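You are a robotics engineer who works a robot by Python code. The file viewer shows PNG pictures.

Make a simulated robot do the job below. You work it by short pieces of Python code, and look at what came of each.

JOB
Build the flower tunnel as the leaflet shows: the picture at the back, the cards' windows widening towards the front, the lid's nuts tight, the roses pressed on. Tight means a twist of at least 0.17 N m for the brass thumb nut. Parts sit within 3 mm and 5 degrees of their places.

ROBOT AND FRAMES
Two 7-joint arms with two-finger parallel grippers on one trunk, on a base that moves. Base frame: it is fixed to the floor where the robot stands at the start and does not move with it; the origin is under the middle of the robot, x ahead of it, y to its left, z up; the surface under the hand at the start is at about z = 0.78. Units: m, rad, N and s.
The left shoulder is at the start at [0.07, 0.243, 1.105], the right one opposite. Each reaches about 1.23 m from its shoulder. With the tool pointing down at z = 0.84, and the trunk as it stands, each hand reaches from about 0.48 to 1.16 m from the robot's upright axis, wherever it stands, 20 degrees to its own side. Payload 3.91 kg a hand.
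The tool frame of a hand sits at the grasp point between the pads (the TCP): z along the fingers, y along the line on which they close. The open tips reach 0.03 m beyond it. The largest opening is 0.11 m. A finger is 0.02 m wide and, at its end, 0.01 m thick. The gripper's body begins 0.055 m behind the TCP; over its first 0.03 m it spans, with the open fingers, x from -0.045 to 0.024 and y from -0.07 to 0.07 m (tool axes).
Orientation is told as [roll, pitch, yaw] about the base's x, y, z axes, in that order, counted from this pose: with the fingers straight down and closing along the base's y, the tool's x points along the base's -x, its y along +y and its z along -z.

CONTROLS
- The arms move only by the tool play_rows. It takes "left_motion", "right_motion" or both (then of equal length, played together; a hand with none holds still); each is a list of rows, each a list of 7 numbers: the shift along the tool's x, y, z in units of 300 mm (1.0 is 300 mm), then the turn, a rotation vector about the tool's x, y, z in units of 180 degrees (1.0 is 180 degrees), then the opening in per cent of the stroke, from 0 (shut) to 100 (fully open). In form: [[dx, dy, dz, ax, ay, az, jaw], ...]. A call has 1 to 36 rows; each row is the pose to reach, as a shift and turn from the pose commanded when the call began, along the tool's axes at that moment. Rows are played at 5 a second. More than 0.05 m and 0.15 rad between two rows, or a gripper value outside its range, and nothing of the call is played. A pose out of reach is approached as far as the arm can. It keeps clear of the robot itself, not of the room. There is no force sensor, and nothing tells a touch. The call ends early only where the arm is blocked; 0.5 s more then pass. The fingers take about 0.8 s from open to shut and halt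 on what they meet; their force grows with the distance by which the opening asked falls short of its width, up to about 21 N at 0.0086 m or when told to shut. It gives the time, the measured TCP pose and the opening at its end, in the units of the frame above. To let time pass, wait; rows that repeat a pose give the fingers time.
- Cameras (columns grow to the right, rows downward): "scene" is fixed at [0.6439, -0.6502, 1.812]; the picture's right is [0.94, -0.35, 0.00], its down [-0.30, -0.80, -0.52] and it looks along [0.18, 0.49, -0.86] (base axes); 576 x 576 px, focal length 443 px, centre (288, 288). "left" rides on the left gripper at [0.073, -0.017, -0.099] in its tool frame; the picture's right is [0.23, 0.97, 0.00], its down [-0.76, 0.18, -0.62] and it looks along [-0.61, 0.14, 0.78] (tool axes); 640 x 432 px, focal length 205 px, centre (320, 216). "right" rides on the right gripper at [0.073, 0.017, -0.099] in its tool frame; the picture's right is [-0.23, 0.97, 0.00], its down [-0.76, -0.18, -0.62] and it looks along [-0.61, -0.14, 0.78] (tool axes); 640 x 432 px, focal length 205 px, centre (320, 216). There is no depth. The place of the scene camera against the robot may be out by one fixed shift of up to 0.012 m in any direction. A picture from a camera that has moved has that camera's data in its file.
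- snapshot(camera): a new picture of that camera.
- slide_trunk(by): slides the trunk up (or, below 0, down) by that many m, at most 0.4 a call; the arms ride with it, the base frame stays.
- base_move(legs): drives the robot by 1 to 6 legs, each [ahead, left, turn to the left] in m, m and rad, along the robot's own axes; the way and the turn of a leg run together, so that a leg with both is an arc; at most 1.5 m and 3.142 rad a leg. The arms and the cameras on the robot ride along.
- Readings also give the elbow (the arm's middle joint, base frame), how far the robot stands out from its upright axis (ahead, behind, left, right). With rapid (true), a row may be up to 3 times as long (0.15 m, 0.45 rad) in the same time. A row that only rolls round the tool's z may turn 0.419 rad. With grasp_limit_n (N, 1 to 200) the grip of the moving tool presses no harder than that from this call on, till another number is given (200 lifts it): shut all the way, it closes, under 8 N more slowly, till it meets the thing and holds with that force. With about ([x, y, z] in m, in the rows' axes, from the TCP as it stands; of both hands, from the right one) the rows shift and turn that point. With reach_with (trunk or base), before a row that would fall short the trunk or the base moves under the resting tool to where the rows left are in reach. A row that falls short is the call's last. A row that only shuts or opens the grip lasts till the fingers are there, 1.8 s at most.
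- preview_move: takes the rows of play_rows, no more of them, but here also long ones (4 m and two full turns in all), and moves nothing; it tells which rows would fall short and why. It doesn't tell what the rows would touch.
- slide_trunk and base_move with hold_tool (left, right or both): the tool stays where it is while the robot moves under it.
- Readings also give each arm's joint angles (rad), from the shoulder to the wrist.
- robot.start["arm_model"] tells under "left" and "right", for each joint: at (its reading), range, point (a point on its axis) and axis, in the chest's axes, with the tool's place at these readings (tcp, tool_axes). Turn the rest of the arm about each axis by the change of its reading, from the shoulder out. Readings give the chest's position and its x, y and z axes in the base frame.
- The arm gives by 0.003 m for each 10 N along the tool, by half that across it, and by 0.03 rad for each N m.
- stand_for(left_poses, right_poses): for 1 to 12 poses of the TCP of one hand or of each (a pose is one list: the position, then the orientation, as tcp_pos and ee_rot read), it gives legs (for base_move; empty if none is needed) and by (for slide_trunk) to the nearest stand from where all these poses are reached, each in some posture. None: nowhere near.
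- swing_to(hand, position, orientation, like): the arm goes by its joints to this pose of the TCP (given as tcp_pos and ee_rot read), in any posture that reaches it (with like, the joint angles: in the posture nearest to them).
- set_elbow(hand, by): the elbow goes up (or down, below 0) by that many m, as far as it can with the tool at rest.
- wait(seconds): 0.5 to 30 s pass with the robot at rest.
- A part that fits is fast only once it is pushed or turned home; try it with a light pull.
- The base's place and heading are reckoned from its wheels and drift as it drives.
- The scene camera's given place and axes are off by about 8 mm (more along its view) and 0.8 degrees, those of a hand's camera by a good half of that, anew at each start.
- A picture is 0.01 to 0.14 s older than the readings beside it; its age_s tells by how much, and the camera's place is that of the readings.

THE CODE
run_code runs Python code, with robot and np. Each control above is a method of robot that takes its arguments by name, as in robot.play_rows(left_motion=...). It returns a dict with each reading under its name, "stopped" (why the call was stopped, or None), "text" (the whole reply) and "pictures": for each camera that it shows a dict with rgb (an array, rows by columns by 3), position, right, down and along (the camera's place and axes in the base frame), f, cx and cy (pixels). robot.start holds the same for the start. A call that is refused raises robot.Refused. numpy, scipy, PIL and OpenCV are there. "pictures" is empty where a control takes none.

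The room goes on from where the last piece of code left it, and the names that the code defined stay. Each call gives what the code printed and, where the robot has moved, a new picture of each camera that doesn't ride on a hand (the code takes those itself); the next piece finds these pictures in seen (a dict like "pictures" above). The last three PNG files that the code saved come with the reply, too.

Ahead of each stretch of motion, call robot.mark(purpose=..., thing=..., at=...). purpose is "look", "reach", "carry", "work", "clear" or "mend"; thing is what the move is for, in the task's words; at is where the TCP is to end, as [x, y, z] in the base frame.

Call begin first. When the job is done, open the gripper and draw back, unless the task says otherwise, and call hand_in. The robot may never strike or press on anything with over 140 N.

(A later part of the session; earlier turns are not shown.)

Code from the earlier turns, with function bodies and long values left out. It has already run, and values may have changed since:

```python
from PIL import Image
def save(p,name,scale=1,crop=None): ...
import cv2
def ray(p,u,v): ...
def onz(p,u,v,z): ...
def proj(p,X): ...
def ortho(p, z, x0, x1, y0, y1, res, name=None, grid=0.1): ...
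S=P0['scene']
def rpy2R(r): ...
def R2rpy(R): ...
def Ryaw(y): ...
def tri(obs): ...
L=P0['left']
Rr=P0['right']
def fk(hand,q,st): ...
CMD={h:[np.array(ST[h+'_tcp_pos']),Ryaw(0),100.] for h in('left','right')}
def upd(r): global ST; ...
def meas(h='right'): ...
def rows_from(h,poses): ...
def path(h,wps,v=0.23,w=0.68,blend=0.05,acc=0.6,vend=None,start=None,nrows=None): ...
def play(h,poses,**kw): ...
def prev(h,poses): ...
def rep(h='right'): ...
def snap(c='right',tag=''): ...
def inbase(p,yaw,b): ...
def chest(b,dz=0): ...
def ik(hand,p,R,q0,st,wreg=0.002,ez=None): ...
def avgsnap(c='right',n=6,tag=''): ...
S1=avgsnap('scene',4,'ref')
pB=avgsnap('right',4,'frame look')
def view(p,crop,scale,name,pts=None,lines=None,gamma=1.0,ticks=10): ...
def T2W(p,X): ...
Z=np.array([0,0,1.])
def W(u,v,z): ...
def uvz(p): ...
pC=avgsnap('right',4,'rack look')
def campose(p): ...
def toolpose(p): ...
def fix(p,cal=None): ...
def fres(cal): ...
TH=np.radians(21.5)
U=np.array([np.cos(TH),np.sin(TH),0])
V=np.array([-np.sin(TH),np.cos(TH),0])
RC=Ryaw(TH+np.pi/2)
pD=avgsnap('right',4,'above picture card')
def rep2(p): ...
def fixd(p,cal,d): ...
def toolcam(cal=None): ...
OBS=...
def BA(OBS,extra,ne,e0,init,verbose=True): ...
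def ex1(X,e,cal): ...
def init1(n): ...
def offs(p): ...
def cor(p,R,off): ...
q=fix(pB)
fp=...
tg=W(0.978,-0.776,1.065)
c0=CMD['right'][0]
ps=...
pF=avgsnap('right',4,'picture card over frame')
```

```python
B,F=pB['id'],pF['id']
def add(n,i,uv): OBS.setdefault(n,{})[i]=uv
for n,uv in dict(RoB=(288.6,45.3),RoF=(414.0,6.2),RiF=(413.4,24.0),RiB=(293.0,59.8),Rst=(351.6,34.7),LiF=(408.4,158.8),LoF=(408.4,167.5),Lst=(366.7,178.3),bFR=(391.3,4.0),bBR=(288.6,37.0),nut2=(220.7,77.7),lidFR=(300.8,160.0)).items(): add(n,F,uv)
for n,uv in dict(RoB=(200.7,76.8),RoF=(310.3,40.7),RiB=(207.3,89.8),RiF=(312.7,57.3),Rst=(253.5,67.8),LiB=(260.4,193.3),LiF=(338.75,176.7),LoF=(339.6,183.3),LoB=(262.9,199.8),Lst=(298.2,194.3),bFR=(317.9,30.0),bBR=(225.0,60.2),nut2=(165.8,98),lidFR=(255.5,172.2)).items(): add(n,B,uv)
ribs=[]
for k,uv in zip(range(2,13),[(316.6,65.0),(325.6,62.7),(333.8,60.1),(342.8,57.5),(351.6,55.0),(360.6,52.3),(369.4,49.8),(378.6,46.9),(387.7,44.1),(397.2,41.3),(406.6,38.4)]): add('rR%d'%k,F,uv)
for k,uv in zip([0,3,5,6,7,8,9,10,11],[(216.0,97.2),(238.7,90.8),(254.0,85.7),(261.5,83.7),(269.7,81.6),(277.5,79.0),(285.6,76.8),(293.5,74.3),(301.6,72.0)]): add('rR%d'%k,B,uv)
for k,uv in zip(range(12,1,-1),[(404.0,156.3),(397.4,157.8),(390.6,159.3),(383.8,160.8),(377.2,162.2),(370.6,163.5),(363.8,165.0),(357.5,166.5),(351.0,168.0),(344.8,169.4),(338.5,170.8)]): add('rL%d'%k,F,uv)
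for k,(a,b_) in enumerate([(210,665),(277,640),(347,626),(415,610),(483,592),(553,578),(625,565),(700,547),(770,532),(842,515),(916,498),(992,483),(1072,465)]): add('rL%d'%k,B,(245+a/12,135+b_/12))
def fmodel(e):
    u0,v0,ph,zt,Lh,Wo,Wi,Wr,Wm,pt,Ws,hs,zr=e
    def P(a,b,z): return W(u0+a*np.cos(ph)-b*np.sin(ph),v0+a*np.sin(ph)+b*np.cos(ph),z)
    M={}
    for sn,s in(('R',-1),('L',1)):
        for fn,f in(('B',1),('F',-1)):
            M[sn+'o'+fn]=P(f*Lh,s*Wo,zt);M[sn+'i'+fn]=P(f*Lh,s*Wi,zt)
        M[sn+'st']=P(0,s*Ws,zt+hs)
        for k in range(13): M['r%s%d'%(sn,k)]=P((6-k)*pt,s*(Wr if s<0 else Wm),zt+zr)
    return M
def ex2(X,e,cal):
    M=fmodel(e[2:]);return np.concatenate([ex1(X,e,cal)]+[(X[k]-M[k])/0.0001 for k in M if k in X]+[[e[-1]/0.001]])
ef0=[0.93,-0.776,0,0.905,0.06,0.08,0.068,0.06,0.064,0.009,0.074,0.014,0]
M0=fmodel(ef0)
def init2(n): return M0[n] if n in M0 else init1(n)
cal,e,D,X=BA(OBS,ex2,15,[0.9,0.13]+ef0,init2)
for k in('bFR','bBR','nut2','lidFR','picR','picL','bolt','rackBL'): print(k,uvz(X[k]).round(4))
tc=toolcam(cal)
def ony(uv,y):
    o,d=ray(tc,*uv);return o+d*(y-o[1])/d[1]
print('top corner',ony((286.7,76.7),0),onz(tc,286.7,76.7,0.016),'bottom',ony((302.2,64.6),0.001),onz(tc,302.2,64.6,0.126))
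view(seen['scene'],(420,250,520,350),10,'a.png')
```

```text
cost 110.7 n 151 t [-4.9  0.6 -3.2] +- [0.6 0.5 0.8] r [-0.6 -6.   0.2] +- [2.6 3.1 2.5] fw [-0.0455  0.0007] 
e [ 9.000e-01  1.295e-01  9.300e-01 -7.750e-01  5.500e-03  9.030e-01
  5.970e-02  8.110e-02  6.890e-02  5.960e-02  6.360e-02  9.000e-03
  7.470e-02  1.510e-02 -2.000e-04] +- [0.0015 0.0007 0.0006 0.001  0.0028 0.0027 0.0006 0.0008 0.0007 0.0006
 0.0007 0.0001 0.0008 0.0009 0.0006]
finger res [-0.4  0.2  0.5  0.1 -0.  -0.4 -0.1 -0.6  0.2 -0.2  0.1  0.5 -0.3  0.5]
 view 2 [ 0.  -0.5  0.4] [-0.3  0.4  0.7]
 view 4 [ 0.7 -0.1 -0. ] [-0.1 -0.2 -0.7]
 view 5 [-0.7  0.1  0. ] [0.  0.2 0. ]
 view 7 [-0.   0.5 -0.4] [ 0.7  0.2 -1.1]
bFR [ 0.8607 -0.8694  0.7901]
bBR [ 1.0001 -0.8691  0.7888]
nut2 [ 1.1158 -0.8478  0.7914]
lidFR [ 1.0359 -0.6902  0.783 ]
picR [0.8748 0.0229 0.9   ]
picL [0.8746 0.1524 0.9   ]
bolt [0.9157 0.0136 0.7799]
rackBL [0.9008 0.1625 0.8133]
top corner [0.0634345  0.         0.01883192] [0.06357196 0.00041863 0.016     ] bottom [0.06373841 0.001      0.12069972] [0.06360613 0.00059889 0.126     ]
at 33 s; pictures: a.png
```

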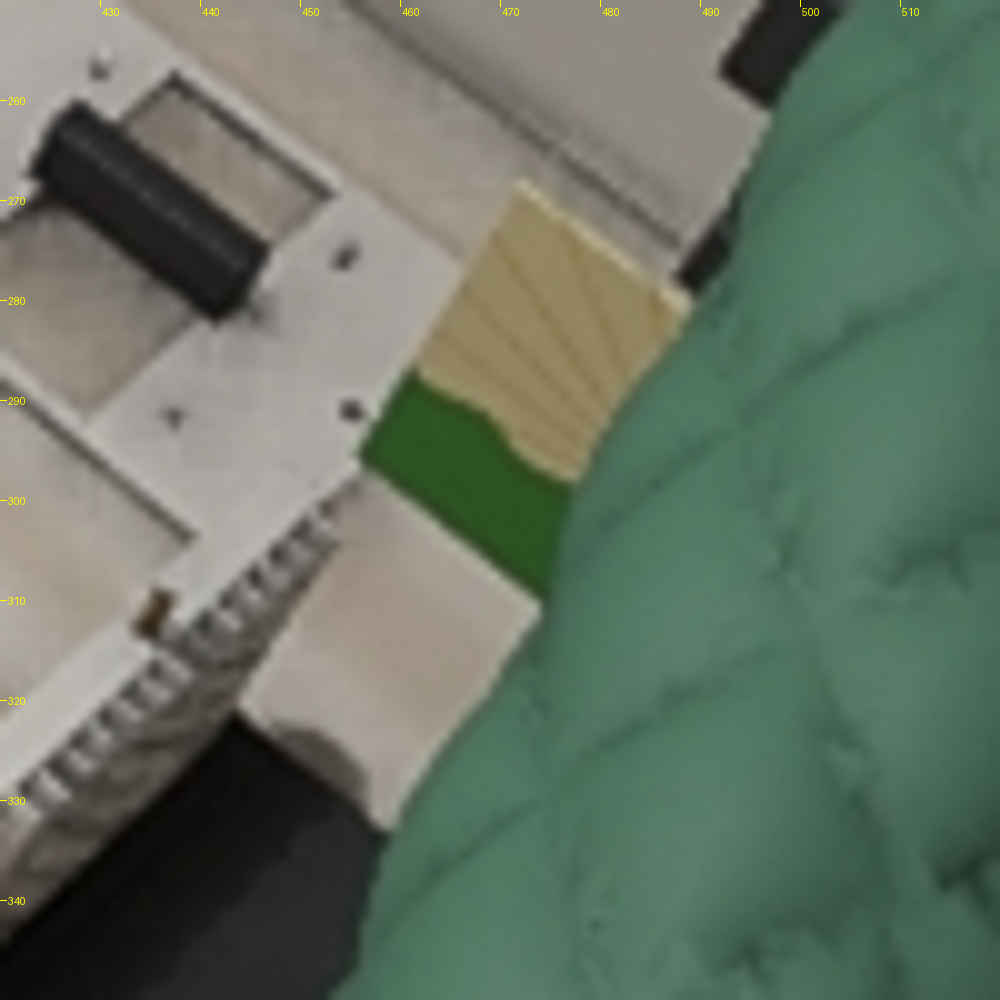

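```python
CAL=cal;FR=e[2:].copy();DV=D
def onu(p,uv,u):
    o,d=ray(p,*uv);return o+d*(u-o@U)/(d@U)
# scene camera corrected by the frame's own corners
M=fmodel(FR);Ss=seen['scene']
dpx=np.array([436.3,309.3])-proj(Ss,M['Lst']);print('scene px offset',dpx)
a=onu(Ss,np.array([472,268.3])-dpx,0.9788);b_=onu(Ss,np.array([455.8,295.3])-dpx,0.9788);print(uvz(a),uvz(b_),a[2]-b_[2])
def slot(k):
    a=(5.5-k)*FR[9];return FR[0]+a*np.cos(FR[2]),FR[1]+a*np.sin(FR[2])
RF=Ryaw(TH+np.pi/2+FR[2])
OFFf=offs(pF);print(uvz(OFFf[0]),uvz(OFFf[1]))
su,sv=slot(0)
p,R=cor(W(su,sv-0.0012,0.903+0.126-0.004),RF,OFFf)
r=play('right',path('right',[(p,R,0)],v=0.08));rep()
pG=avgsnap('right',4,'picture card at lead-in');rep2(pG)
view(pG,(280,0,420,100),9,'b.png',gamma=0.9)
view(pG,(260,30,440,250),5,'c.png',gamma=0.9)
```

```text
scene px offset [ 4.04677097 -0.09630229]
[ 0.9788     -0.70881349  1.04758936] [ 0.9788     -0.71008398  0.9381483 ] 0.10944106059780923
[ 0.00086393 -0.00045739  0.00083357] [-0.00300672  0.00100746  0.00406521]
t 34.2 right [ 1.1963 -0.3643  1.0259] [0.0, 0.001, 1.948] gap 0.0003 err mm [ 1.4 -1.5  1.7] mrad [-4.1 -0.5  0.6] q [1.41, 1.206, -1.367, 1.574, 1.513, -1.62, -1.316] elb [0.7676, -0.6319, 1.1943]
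cam-derived tcp uvz [ 0.9811 -0.7762  1.0258] cmd [ 0.9788 -0.7755  1.0242] read [ 0.9795 -0.7774  1.0259] rot vs RC (u,v,z) mrad [ 1.  -0.7  1.6] read [-1. -0.  2.]
at 34 s; pictures: scene, b.png, c.png
```

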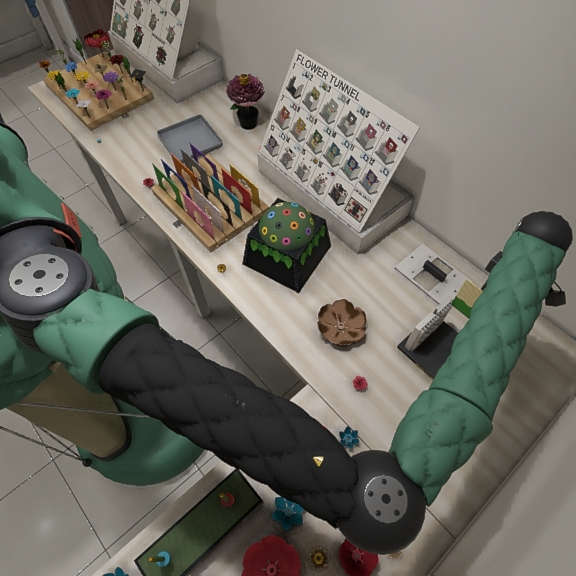

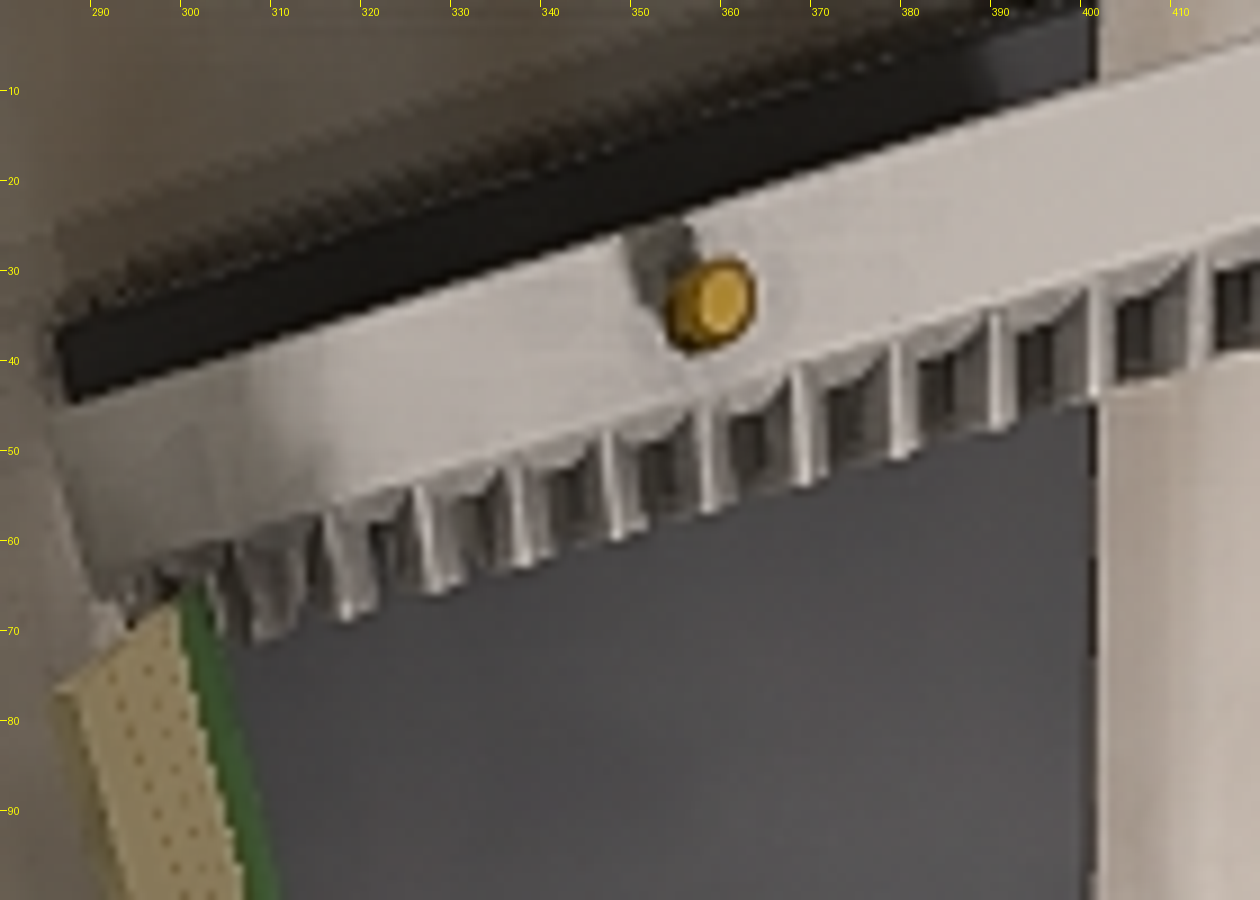

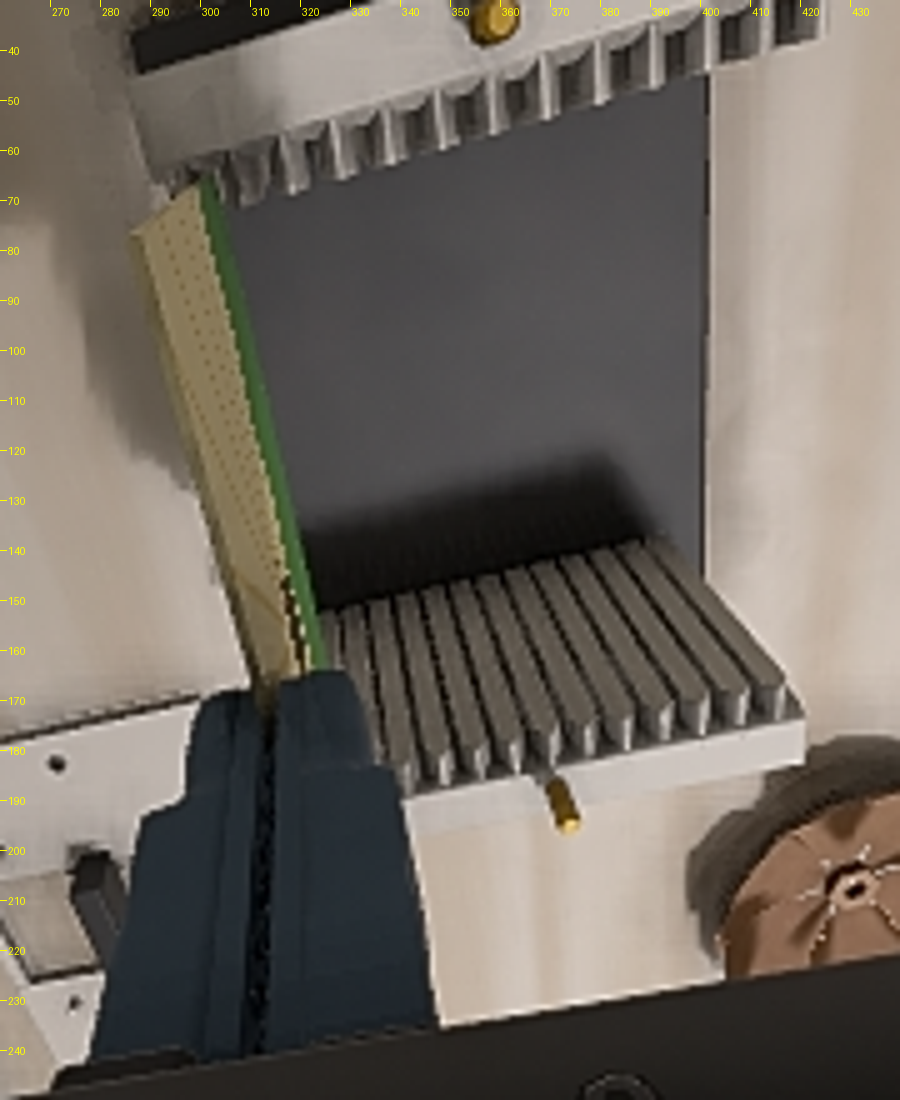

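```python
p=CMD['right'][0].copy();p[2]=0.9195-0.001;p+=-0.0005*U+0.0004*V
ps=path('right',[(p+0.095*Z,None,0,0.05),(p,None,0,0.12)],blend=0)
r=play('right',ps);rep()
pH=avgsnap('right',2,'picture card down');rep2(pH)
view(pH,(220,0,520,260),4,'b.png',gamma=0.9)
```

```text
t 35.9 right [ 1.196  -0.364   0.9204] [-0.002, -0.001, 1.948] gap 0.0003 err mm [ 1.7 -1.4  1.9] mrad [-1.5 -1.7  0.6] q [1.295, 1.194, -1.41, 1.553, 1.471, -1.466, -1.321] elb [0.7666, -0.6253, 1.1687]
cam-derived tcp uvz [ 0.9781 -0.7768  0.9205] cmd [ 0.9783 -0.7751  0.9185] read [ 0.9794 -0.777   0.9204] rot vs RC (u,v,z) mrad [ 2.8 -2.   2.4] read [ 1. -2.  2.]
at 36 s; pictures: scene, b.png
```

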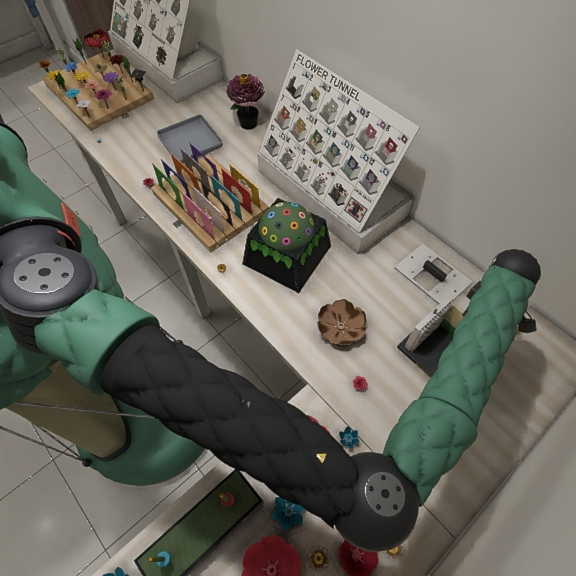

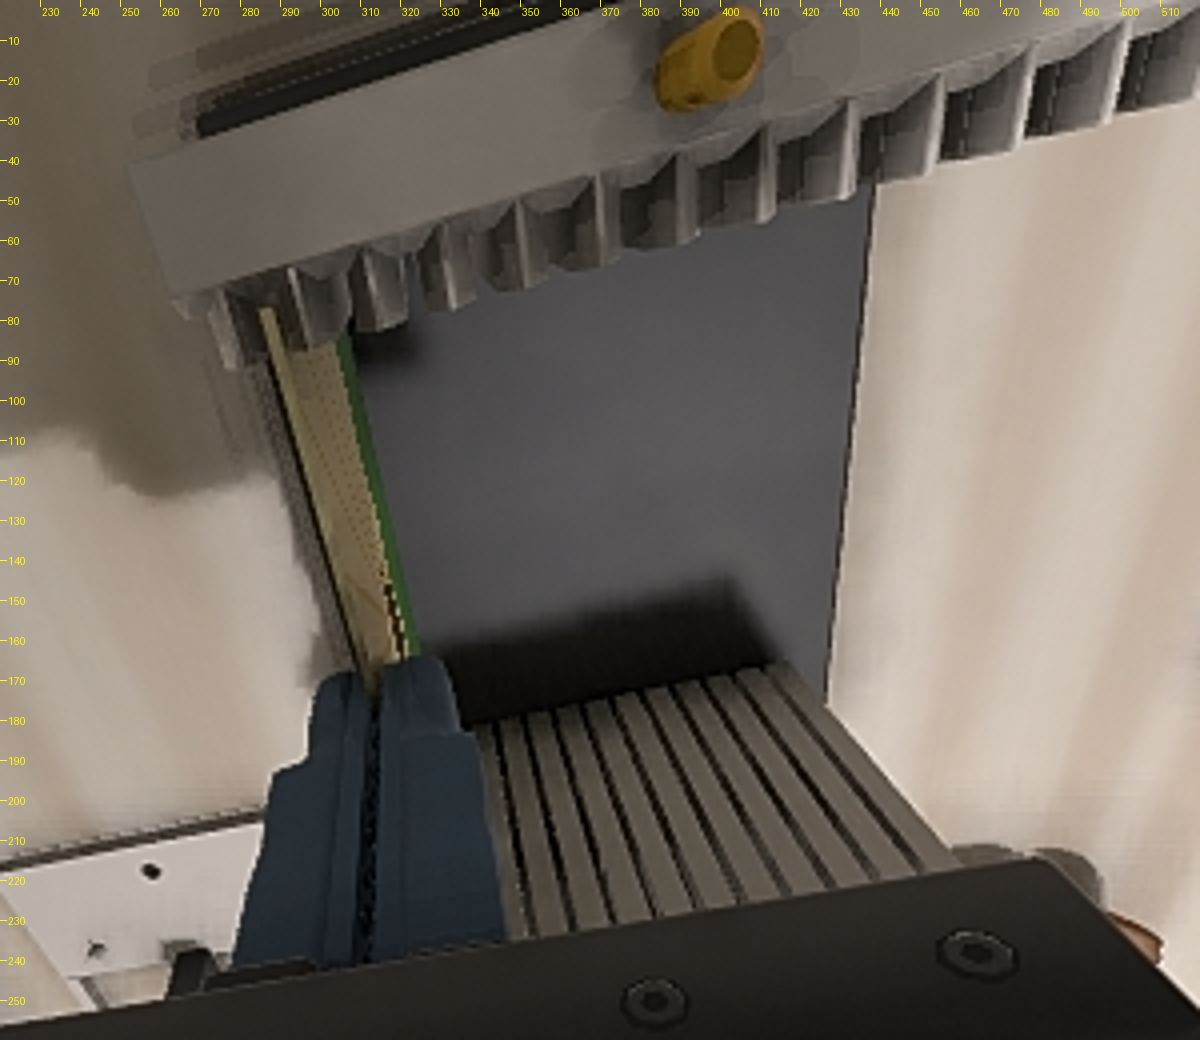

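```python
robot.mark(purpose='clear',thing='picture card',at=[float(x) for x in CMD['right'][0]+0.1*Z])
r=play('right',[(CMD['right'][0],CMD['right'][1],14)]);rep()
pI=avgsnap('right',2,'picture card released');rep2(pI)
H=pH['id']
for n,uv in dict(RoB=(252.0,41.5),RiB=(262.8,74.7),Rst=(404.2,12.0),bBR=(268.5,29.3)).items(): add(n,H,uv)
for k,uv in enumerate([(277.8,92.2),(296.3,87.2),(314.5,82.3),(333.0,77.0),(351.3,72.3),(370.8,66.8),(390.5,60.8),(410.8,55.5),(431.3,49.7),(453.2,43.5),(475.6,37.8),(498.8,31.2)]): add('rR%d'%k,H,uv)
M0=fmodel(FR)
cal,e,D,X=BA(OBS,ex2,15,[0.9,0.13]+list(FR),init2)
for k in('bFR','bBR','nut2','lidFR','picR','picL','bolt','rackBL'): print(k,uvz(X[k]).round(4))
view(pI,(240,40,380,200),7,'b.png',gamma=0.8)
```

```text
t 36.4 right [ 1.1969 -0.3634  0.9186] [-0.002, -0.001, 1.948] gap 0.0158 err mm [ 2.6 -0.8  0.1] mrad [-1.5 -1.7  0.6] q [1.293, 1.194, -1.41, 1.553, 1.471, -1.464, -1.321] elb [0.7673, -0.6272, 1.1637]
cam-derived tcp uvz [ 0.9792 -0.7769  0.9196] cmd [ 0.9783 -0.7751  0.9185] read [ 0.9804 -0.7768  0.9186] rot vs RC (u,v,z) mrad [ 2.8 -2.5  3.8] read [ 1. -2.  2.]
cost 161.1 n 183 t [-5.   0.6 -3.2] +- [0.5 0.4 0.8] r [-1.1 -5.5  0.3] +- [2.2 2.7 2.5] fw [-0.0457  0.0007] 
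e [ 9.000e-01  1.295e-01  9.296e-01 -7.758e-01  4.600e-03  9.052e-01
  5.910e-02  8.030e-02  6.810e-02  5.920e-02  6.340e-02  9.000e-03
  7.390e-02  1.650e-02 -8.000e-04] +- [0.0015 0.0007 0.0004 0.0007 0.0027 0.0014 0.0003 0.0004 0.0004 0.0003
 0.0004 0.     0.0004 0.0006 0.0005]
finger res [-0.4  0.2  0.5  0.1 -0.  -0.5 -0.1 -0.6  0.2 -0.2  0.1  0.5 -0.3  0.5]
 view 2 [ 0.1 -0.6  0.5] [-0.1  0.4  0.3]
 view 4 [ 0.7 -0.1 -0. ] [-0.  -0.3 -0.7]
 view 5 [-0.7  0.1  0. ] [0.  0.2 0. ]
 view 7 [-0.5  0.4 -0.4] [ 0.8  0.4 -1.4]
 view 9 [ 0.4  0.2 -0.1] [-0.4 -0.1  0.7]
bFR [ 0.8607 -0.8693  0.7931]
bBR [ 0.9993 -0.8691  0.7909]
nut2 [ 1.1139 -0.848   0.7941]
lidFR [ 1.0346 -0.6916  0.7858]
picR [0.8748 0.0229 0.9   ]
picL [0.8746 0.1524 0.9   ]
bolt [0.9156 0.0135 0.7798]
rackBL [0.9007 0.1625 0.813 ]
at 36 s; pictures: scene, b.png
```

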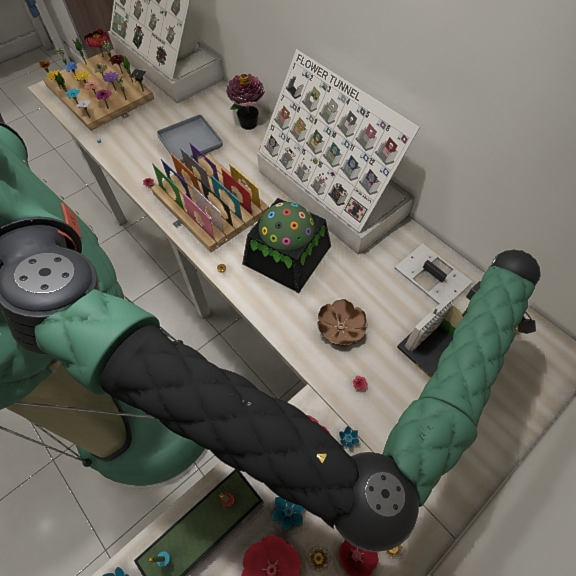

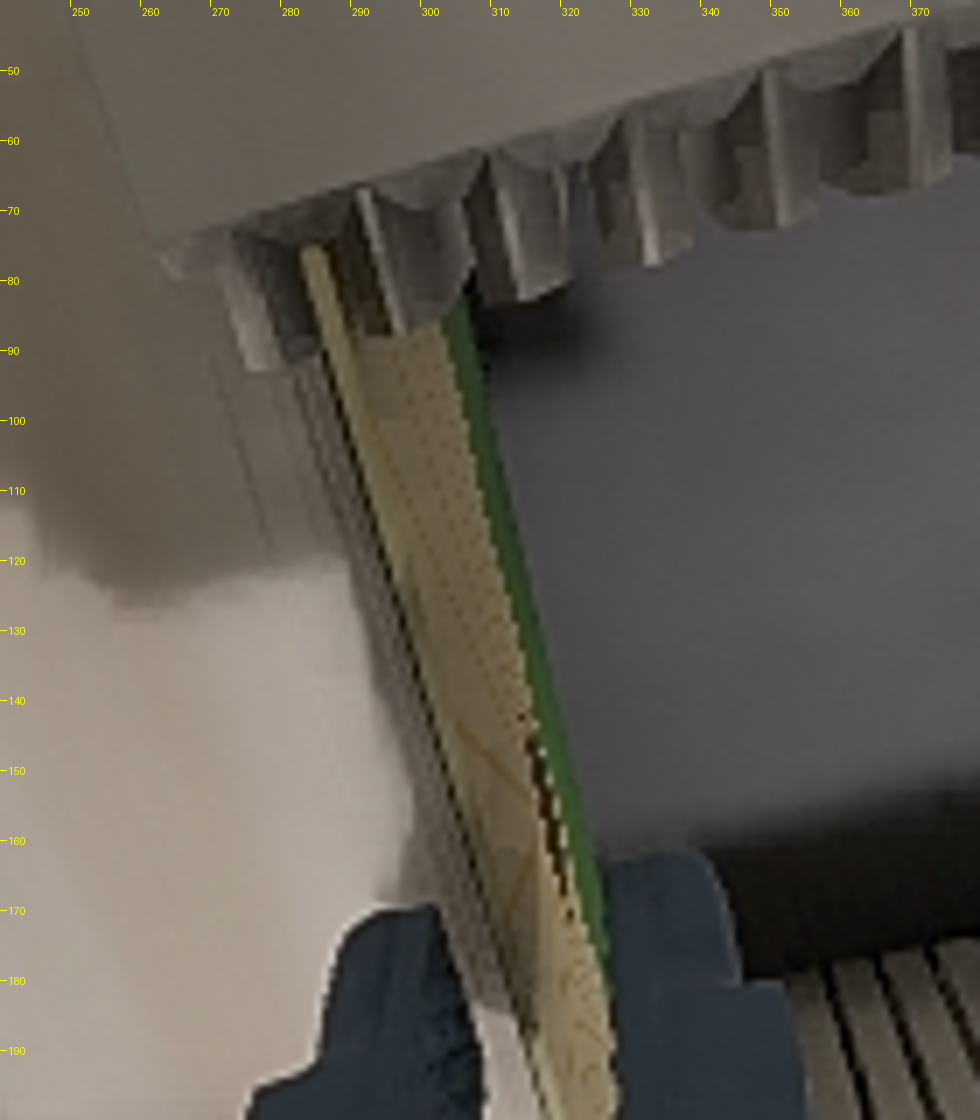

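```python
CAL=cal;FR=e[2:].copy();DV=D
SU=[0.8775,0.8437,0.8103,0.7765,0.743,0.709]
CARDS=[('light grey',4,-0.0628,0.7455),('dark grey',2,0.087,0.807),('pink',5,-0.0627,0.7117),('red',1,-0.0619,0.847),('orange',3,0.0866,0.7733),('yellow',0,-0.0617,0.875),('green',5,0.086,0.711),('teal',2,-0.0623,0.8075),('blue',4,0.0864,0.7395),('purple',1,0.087,0.8413),('black',3,-0.0618,0.7733)]
def rect(q,u_top,u_bot,vc,res=0.0006):
    vs=np.arange(vc+0.07,vc-0.07,-res);zs=np.arange(0.905,0.80,-res)
    Zs,Vs=np.meshgrid(zs,vs,indexing='ij');Us=u_bot+(u_top-u_bot)*(Zs-0.81)/0.09
    Wd=Us[...,None]*U+Vs[...,None]*V+Zs[...,None]*Z
    uv=proj(q,Wd).astype(np.float32)-0.5
    return cv2.remap(np.clip(q['rgb'],0,255).astype(np.uint8),uv[...,0],uv[...,1],cv2.INTER_CUBIC)
tiles=[]
for n,s_,vc,ut in CARDS:
    p=pD if vc>0 else pC
    t=rect(fixd(p,CAL,DV[p['id']]),ut,SU[s_],vc).copy();cv2.putText(t,n,(5,15),0,0.5,(255,255,0),1);tiles.append(t[:174,:232])
tiles.append(np.zeros_like(tiles[0]))
Image.fromarray(np.vstack([np.hstack(tiles[i:i+4]) for i in(0,4,8)])).resize((1392,783)).save('a.png')
view(S1,(250,40,430,240),7,'b.png',ticks=0)
```

```text
at 36 s; pictures: a.png, b.png
```

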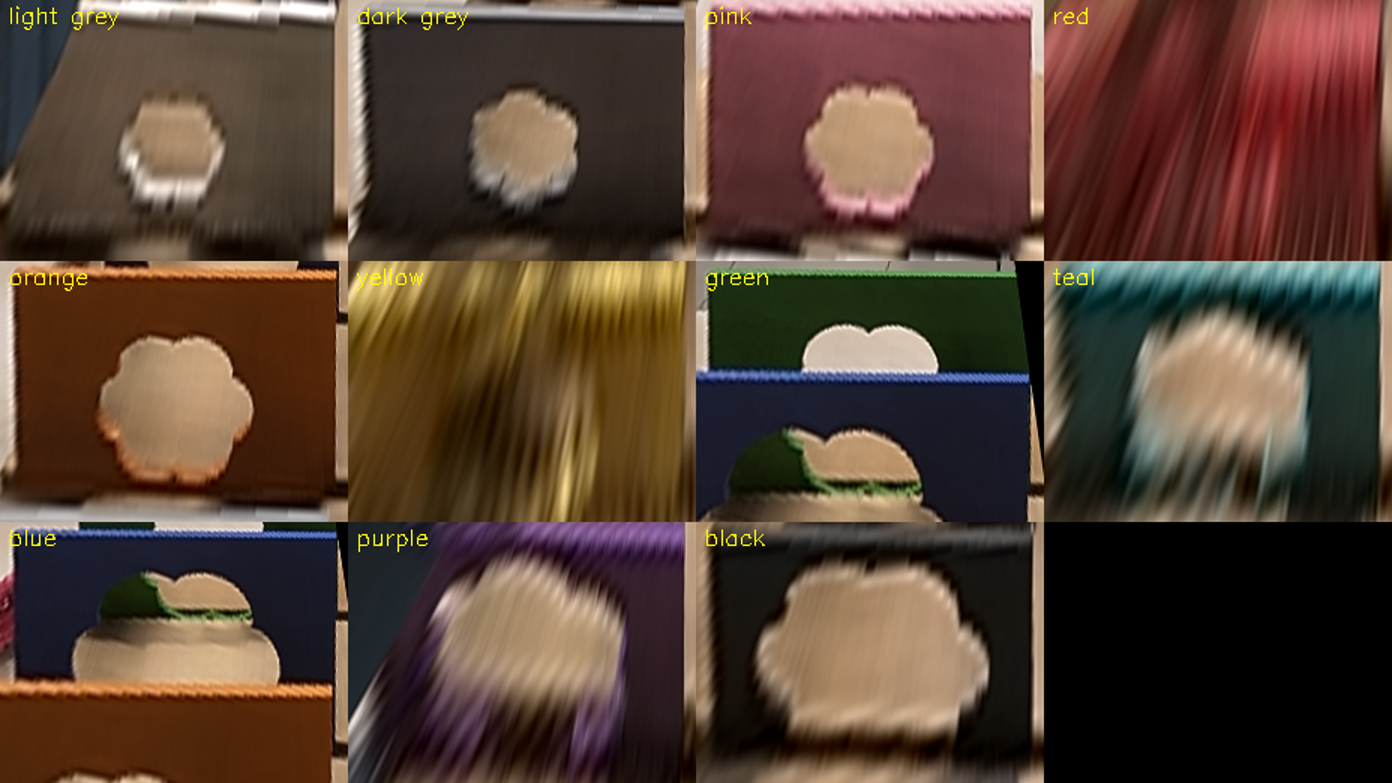

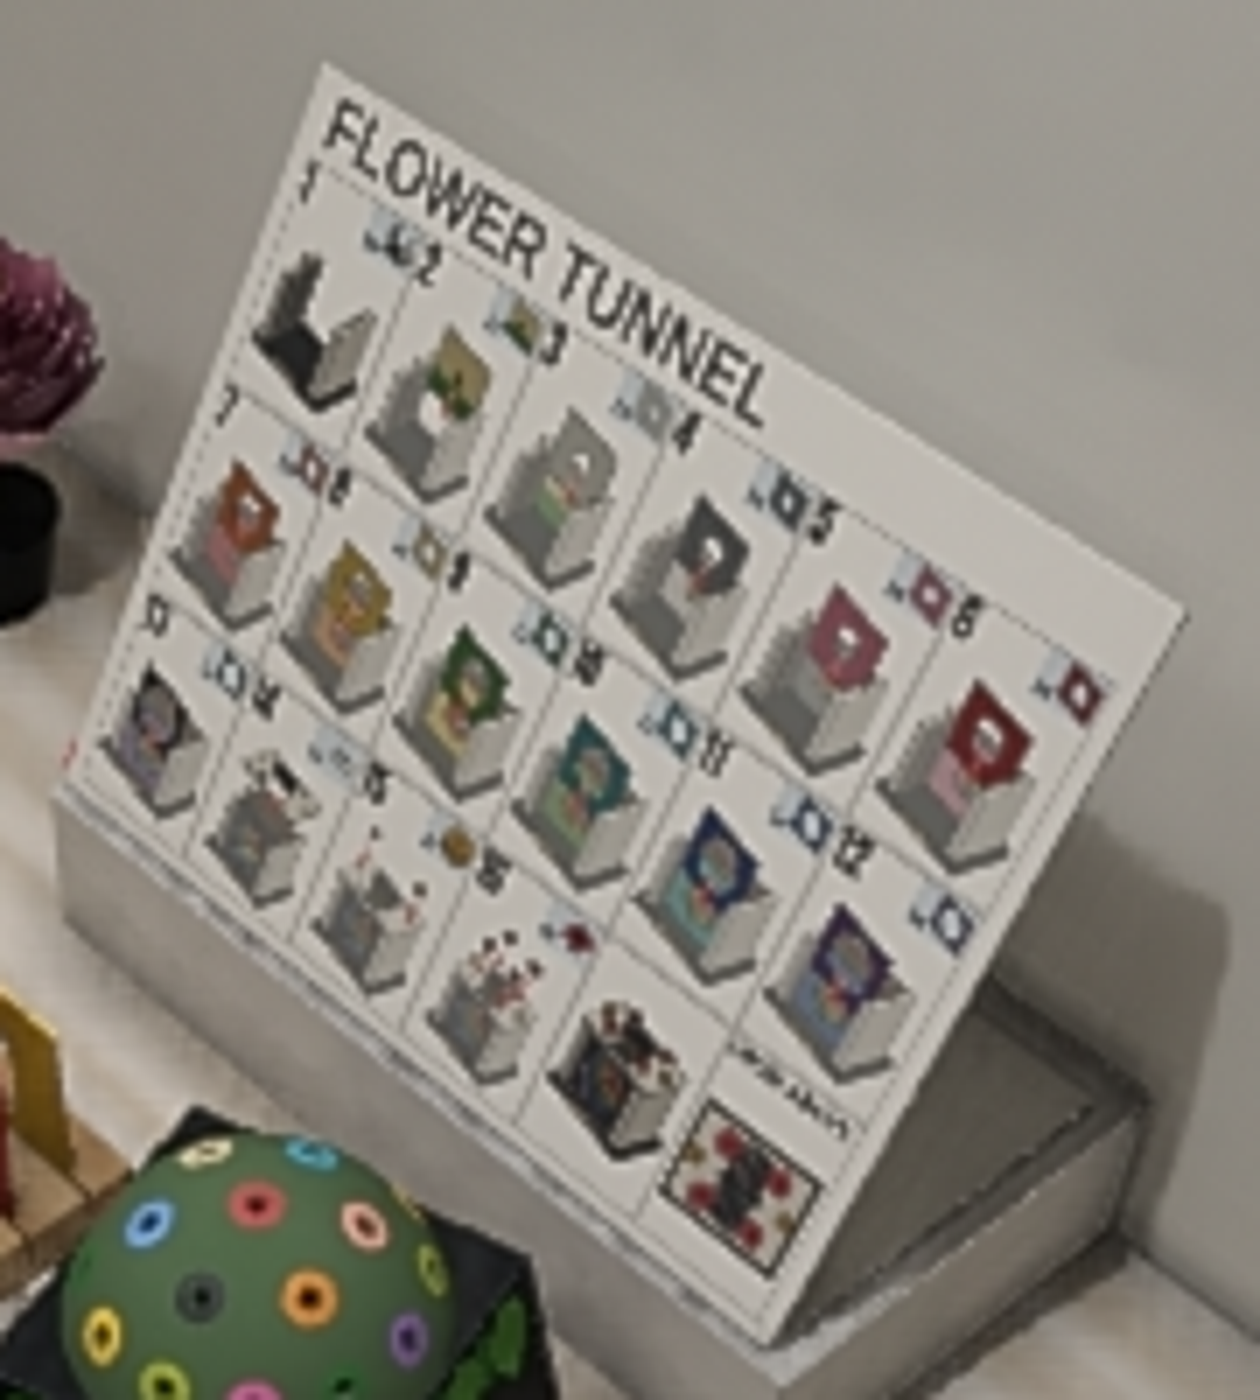

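```python
ZG=0.919
OFFr=(0.0005*U-0.0024*V+0.0003*Z,-0.0028*U-0.002*V+0.004*Z)
OFFf=(0.0012*U-0.0016*V+0.001*Z,-0.002*U+0.0005*V+0.0015*Z)
RF=Ryaw(TH+np.pi/2+FR[2])
def fetch(i):
    n,s_,vc,ut=CARDS[i]
    g=W(SU[s_]*0.7+ut*0.3,vc,ZG);p,R=cor(g,RC,OFFr);c0=CMD['right'][0];a=uvz(c0);b=uvz(p)
    robot.mark(purpose='reach',thing=n+' card',at=[float(x) for x in g])
    um=lambda v:a[0]+(b[0]-a[0])*min(1,(v-a[1])/(b[1]-a[1]))
    ps=path('right',[(np.r_[c0[:2],1.0],None,18),(W(min(um(-0.42),0.91),-0.42,1.04),R,18),(W(um(-0.2),-0.2,1.04),R,18),(np.r_[p[:2],1.005],R,18),(p+0.02*Z,R,18),(p,R,16,0.08)],blend=[0.04,0.1,0.06,0.05,0])
    r=play('right',ps+[(p,R,0)]);rep()
    pg=avgsnap('right',2,n+' gripped');rep2(pg);return r,pg
r,pg=fetch(0)
view(pg,(220,20,440,250),4,'b.png',gamma=0.8)
```

```text
t 42.5 right [0.7141 0.2157 0.9188] [0.003, -0.001, 1.945] gap 0.0008 err mm [ 0.4 -0.5  0.1] mrad [-2.   0.3  3. ] q [1.302, 0.363, -1.58, 2.227, 1.304, -1.637, 0.182] elb [0.9417, -0.2344, 1.086]
cam-derived tcp uvz [ 0.7433 -0.0611  0.9201] cmd [ 0.7433 -0.0604  0.9187] read [ 0.7435 -0.061   0.9188] rot vs RC (u,v,z) mrad [ 0.7  1.4 -1. ] read [ 1.  3. -1.]
at 43 s; pictures: scene, b.png
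```

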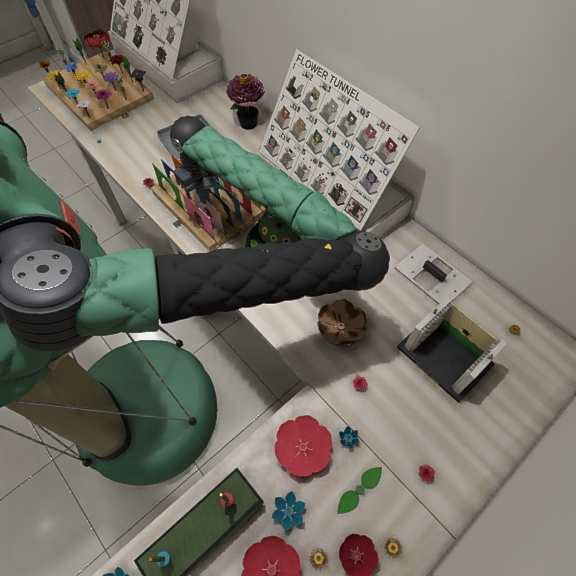

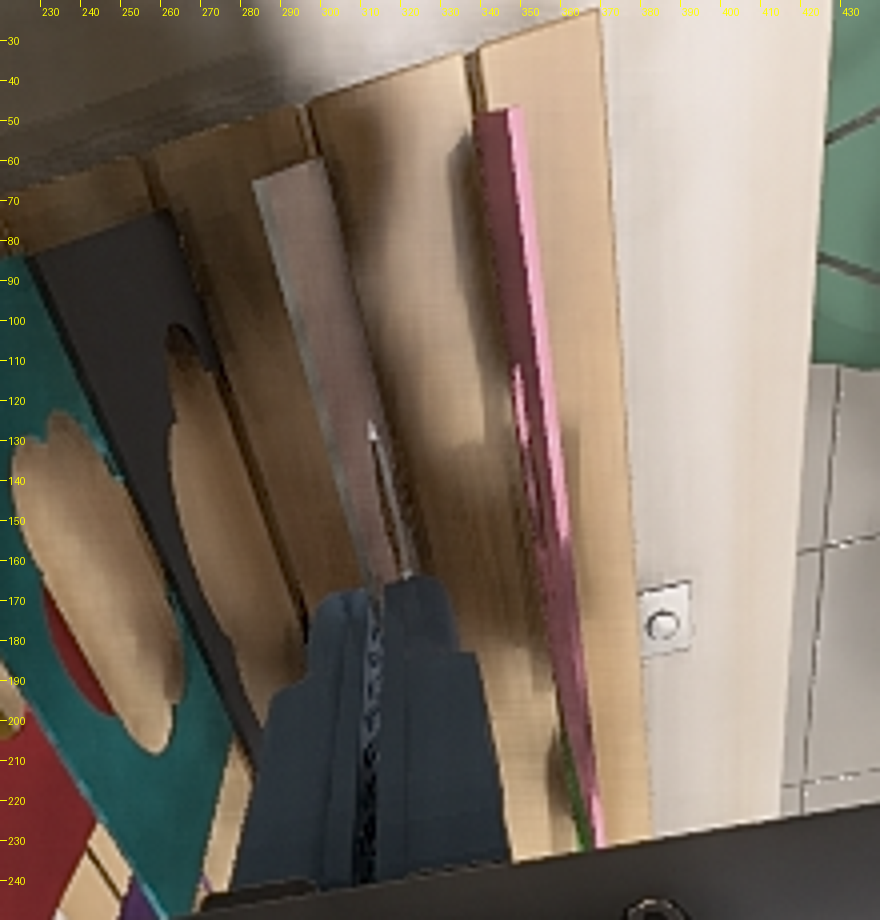

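```python
tc=toolcam()
def cardoff(uv,ztop=0.0195): return onz(tc,*uv,ztop)[0]-0.06475
print(onz(tc,284.8,65.3,0.0195),cardoff((284.8,65.3)))
ZPRE=1.04
def overlay(p,k,name='b.png',crop=(270,25,370,105),sc=8):
    q=fix(p);M=fmodel(FR);su,sv=slot(k)
    ls=[[M['RoB'],M['RoF'],M['RiF'],M['RiB'],M['RoB']]]
    pts=[M['rR%d'%j] for j in range(13)]+[M['Rst']]
    im=view(q,crop,sc,None,pts=pts,lines=ls,gamma=0.8)
    im2=view(q,(250,10,470,250),3,None,pts=[M['rL%d'%j] for j in range(13)]+[M['Lst']],gamma=0.8,ticks=0)
    o=Image.new('RGB',(im.width+im2.width,max(im.height,im2.height)));o.paste(im,(0,0));o.paste(im2,(im.width,0));o.save(name)
def carry(i,dx):
    n=CARDS[i][0];su,sv=slot(i+1)
    g=W(su,sv+dx,ZPRE);p,R=cor(g,RF,OFFf);c0=CMD['right'][0];a=uvz(c0);b=uvz(p)
    robot.mark(purpose='carry',thing=n+' card, to slot %d from the back'%(i+2),at=[float(x) for x in W(su,sv,0.936)])
    um=a[0]+(b[0]-a[0])*(-0.42-a[1])/(b[1]-a[1])
    ps=path('right',[(np.r_[c0[:2],0.95],None,0,0.12),(np.r_[c0[:2],1.128],None,0),(W(min(um,0.925),-0.42,1.128),R,0),(np.r_[p[:2],1.088],R,0),(p,R,0,0.12)],blend=[0,0.07,0.15,0.03])
    r=play('right',ps);rep()
    pp=avgsnap('right',3,n+' above slot');rep2(pp);print('target uvz',uvz(g).round(4))
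    overlay(pp,i+1);return r,pp,g
r,pp,g=carry(0,cardoff((284.8,65.3)))
```

```text
[0.06789989 0.0004862  0.0195    ] 0.003149889280151766
t 48.6 right [ 1.1851 -0.3606  1.04  ] [-0.003, 0.001, 1.953] gap 0.0008 err mm [1.  1.5 1. ] mrad [-1.9 -3.4  3.9] q [1.417, 1.222, -1.351, 1.611, 1.518, -1.642, -1.302] elb [0.7622, -0.6352, 1.1945]
cam-derived tcp uvz [ 0.9699 -0.7696  1.0407] cmd [ 0.969  -0.7708  1.039 ] read [ 0.9705 -0.7698  1.04  ] rot vs RC (u,v,z) mrad [-0.2 -0.5  7.3] read [-1. -3.  7.]
target uvz [ 0.9702 -0.7724  1.04  ]
at 49 s; pictures: scene, b.png
```

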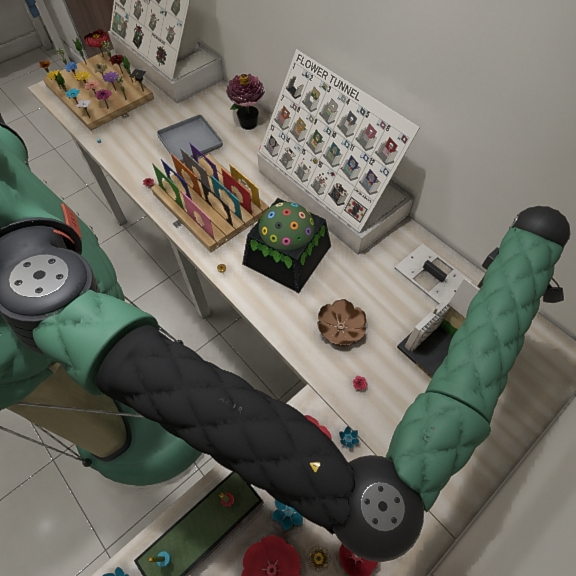

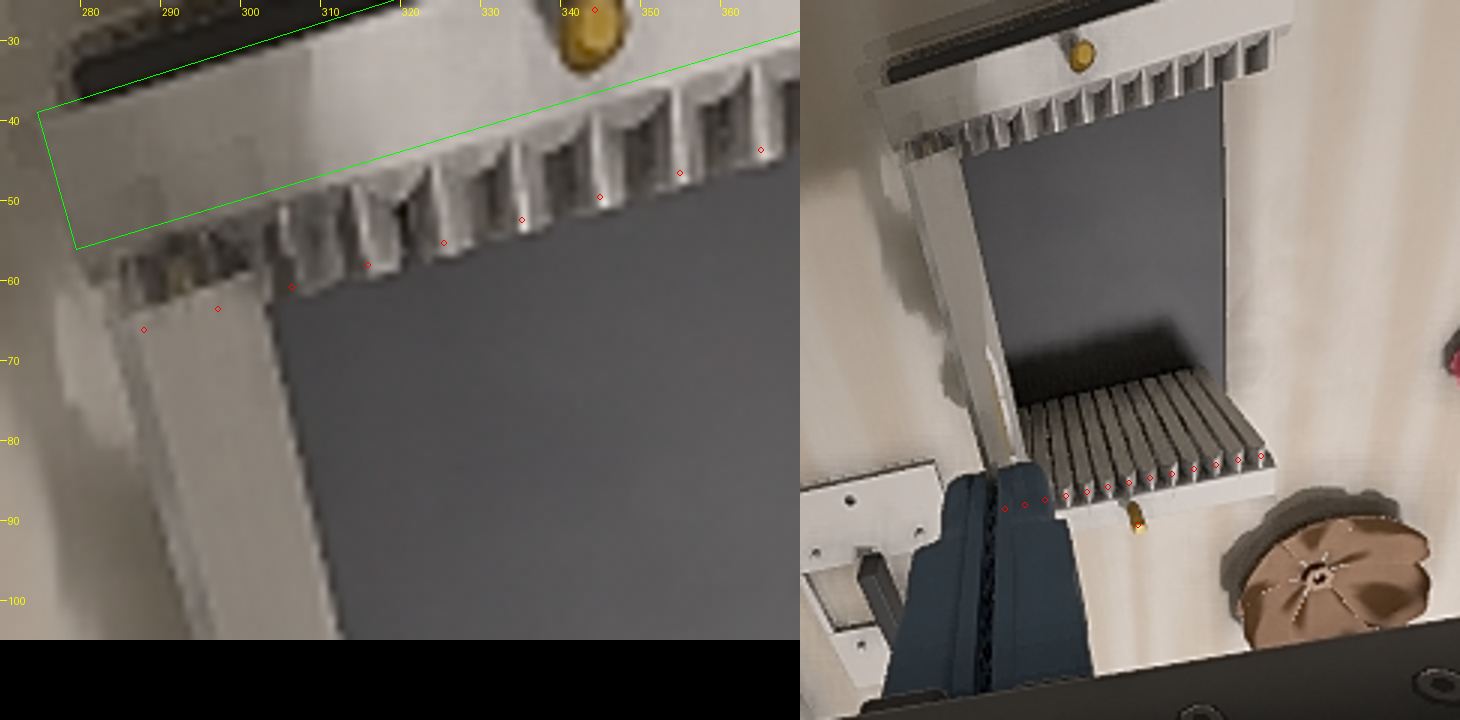

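```python
def stud_shift(p,side='R',dbg=False):
    q=fix(p);M=fmodel(FR);top=M[side+'st'];an=np.linspace(0,2*np.pi,24,endpoint=False)
    P=np.array([top+0.003*(np.cos(a)*U+np.sin(a)*V)-h*Z for a in an for h in(0,FR[11])])
    uv=proj(q,P);hull=cv2.convexHull(uv.astype(np.float32));m=cv2.moments(hull);c=np.array([m['m10'],m['m01']])/m['m00']
    x0,y0=np.maximum(uv.min(0)-7,0).astype(int);x1,y1=(uv.max(0)+8).astype(int)
    a=np.asarray(p['rgb'],np.float32)[y0:y1,x0:x1];sat=(a[...,0]-a[...,2])/(a[...,0]+10)
    w=np.clip((sat-0.27)/0.25,0,1)*(a[...,1]>0.55*a[...,0])
    if w.sum()<0.5*m['m00']: return None
    yy,xx=np.mgrid[y0:y1,x0:x1];cm=np.array([(w*xx).sum(),(w*yy).sum()])/w.sum()+0.5
    zm=top[2]-FR[11]/2;d=onz(q,*cm,zm)-onz(q,*c,zm)
    if dbg: print(side,'area',round(float(w.sum())),round(m['m00']),'shift mm',(uvz(d)*1e3).round(1))
    return d
for p in(pB,pF,pG,pH,pI,pp):
    print(p['tag']);stud_shift(p,'R',True);stud_shift(p,'L',True)
print(onz(tc,301.3,59.0,0.1295))
```

```text
frame look
R area 67 69 shift mm [-0.3  0.8  0. ]
L area 29 38 shift mm [0.1 0.3 0. ]
picture card over frame
R area 57 61 shift mm [ 0.7 -0.6  0. ]
L area 27 41 shift mm [ 0.8 -1.2  0. ]
picture card at lead-in
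R area 86 97 shift mm [1.3 1.  0. ]
L area 44 56 shift mm [1.6 0.7 0. ]
picture card down
R area 535 542 shift mm [-0.4  0.1  0. ]
picture card released
R area 563 567 shift mm [ 0.7 -0.2  0. ]
light grey above slot
R area 70 78 shift mm [-0.1  1.1  0. ]
L area 38 49 shift mm [-0.2  1.   0. ]
[0.06763511 0.00073975 0.1295    ]
at 49 s; pictures: none, as the robot has not moved
```

```python
ZREL=0.936
def insert(i,pp,corner,gain=(1,0.9),release=True):
    q=fix(pp);su,sv=slot(i+1)
    ds=[d for d in(stud_shift(pp,'R',True),stud_shift(pp,'L',True)) if d is not None];d=ds[0]
    cx=onz(tc,*corner,0.1295)[0]-0.06475
    foot=T2W(q,[cx,0.0005,0.1295]);err=W(su,sv,0)+d-foot;err[2]=0;eu=uvz(err)
    print('card dx',round(cx,4),'foot error mm',(eu*1e3).round(1))
    assert np.abs(eu).max()<0.006
    c0=CMD['right'][0];p1=c0+eu[0]*gain[0]*U+eu[1]*gain[1]*V
    pe=np.r_[p1[:2],ZREL-0.0008]
    ps=path('right',[(p1-0.004*Z,None,0,0.03),(p1-0.02*Z,None,0,0.05),(pe,None,0,0.13)],blend=[0.002,0])
    r=play('right',ps);rep()
    pb=avgsnap('right',1,CARDS[i][0]+' down');rep2(pb);stud_shift(pb,'R',True)
    if not release: return pb,None
    robot.mark(purpose='clear',thing=CARDS[i][0]+' card',at=[float(x) for x in pe+0.07*Z])
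    r=play('right',[(pe,CMD['right'][1],10)])
    pa=avgsnap('right',1,CARDS[i][0]+' released')
    a=view(pb,(230,30,400,200),4,None,gamma=0.8);b=view(pa,(230,30,400,200),4,None,gamma=0.8)
    o=Image.new('RGB',(a.width*2,a.height));o.paste(a,(0,0));o.paste(b,(a.width,0));o.save('a.png')
    return pb,pa
pb,pa=insert(0,pp,(301.3,59.0))
```

```text
R area 70 78 shift mm [-0.1  1.1  0. ]
L area 38 49 shift mm [-0.2  1.   0. ]
card dx 0.0029 foot error mm [ 0.6 -1.9  0. ]
t 50.4 right [ 1.1874 -0.3636  0.9337] [-0.001, 0.001, 1.953] gap 0.0008 err mm [ 2.2 -0.1 -1.5] mrad [-2.6 -1.6  3.9] q [1.306, 1.21, -1.401, 1.583, 1.475, -1.489, -1.314] elb [0.7616, -0.6298, 1.1702]
cam-derived tcp uvz [ 0.9697 -0.7732  0.9342] cmd [ 0.9695 -0.7726  0.9352] read [ 0.9715 -0.7735  0.9337] rot vs RC (u,v,z) mrad [-2.3 -2.   9.9] read [-1. -1.  7.]
R area 359 358 shift mm [-0.6  0.4  0. ]
at 51 s; pictures: scene, a.png
```

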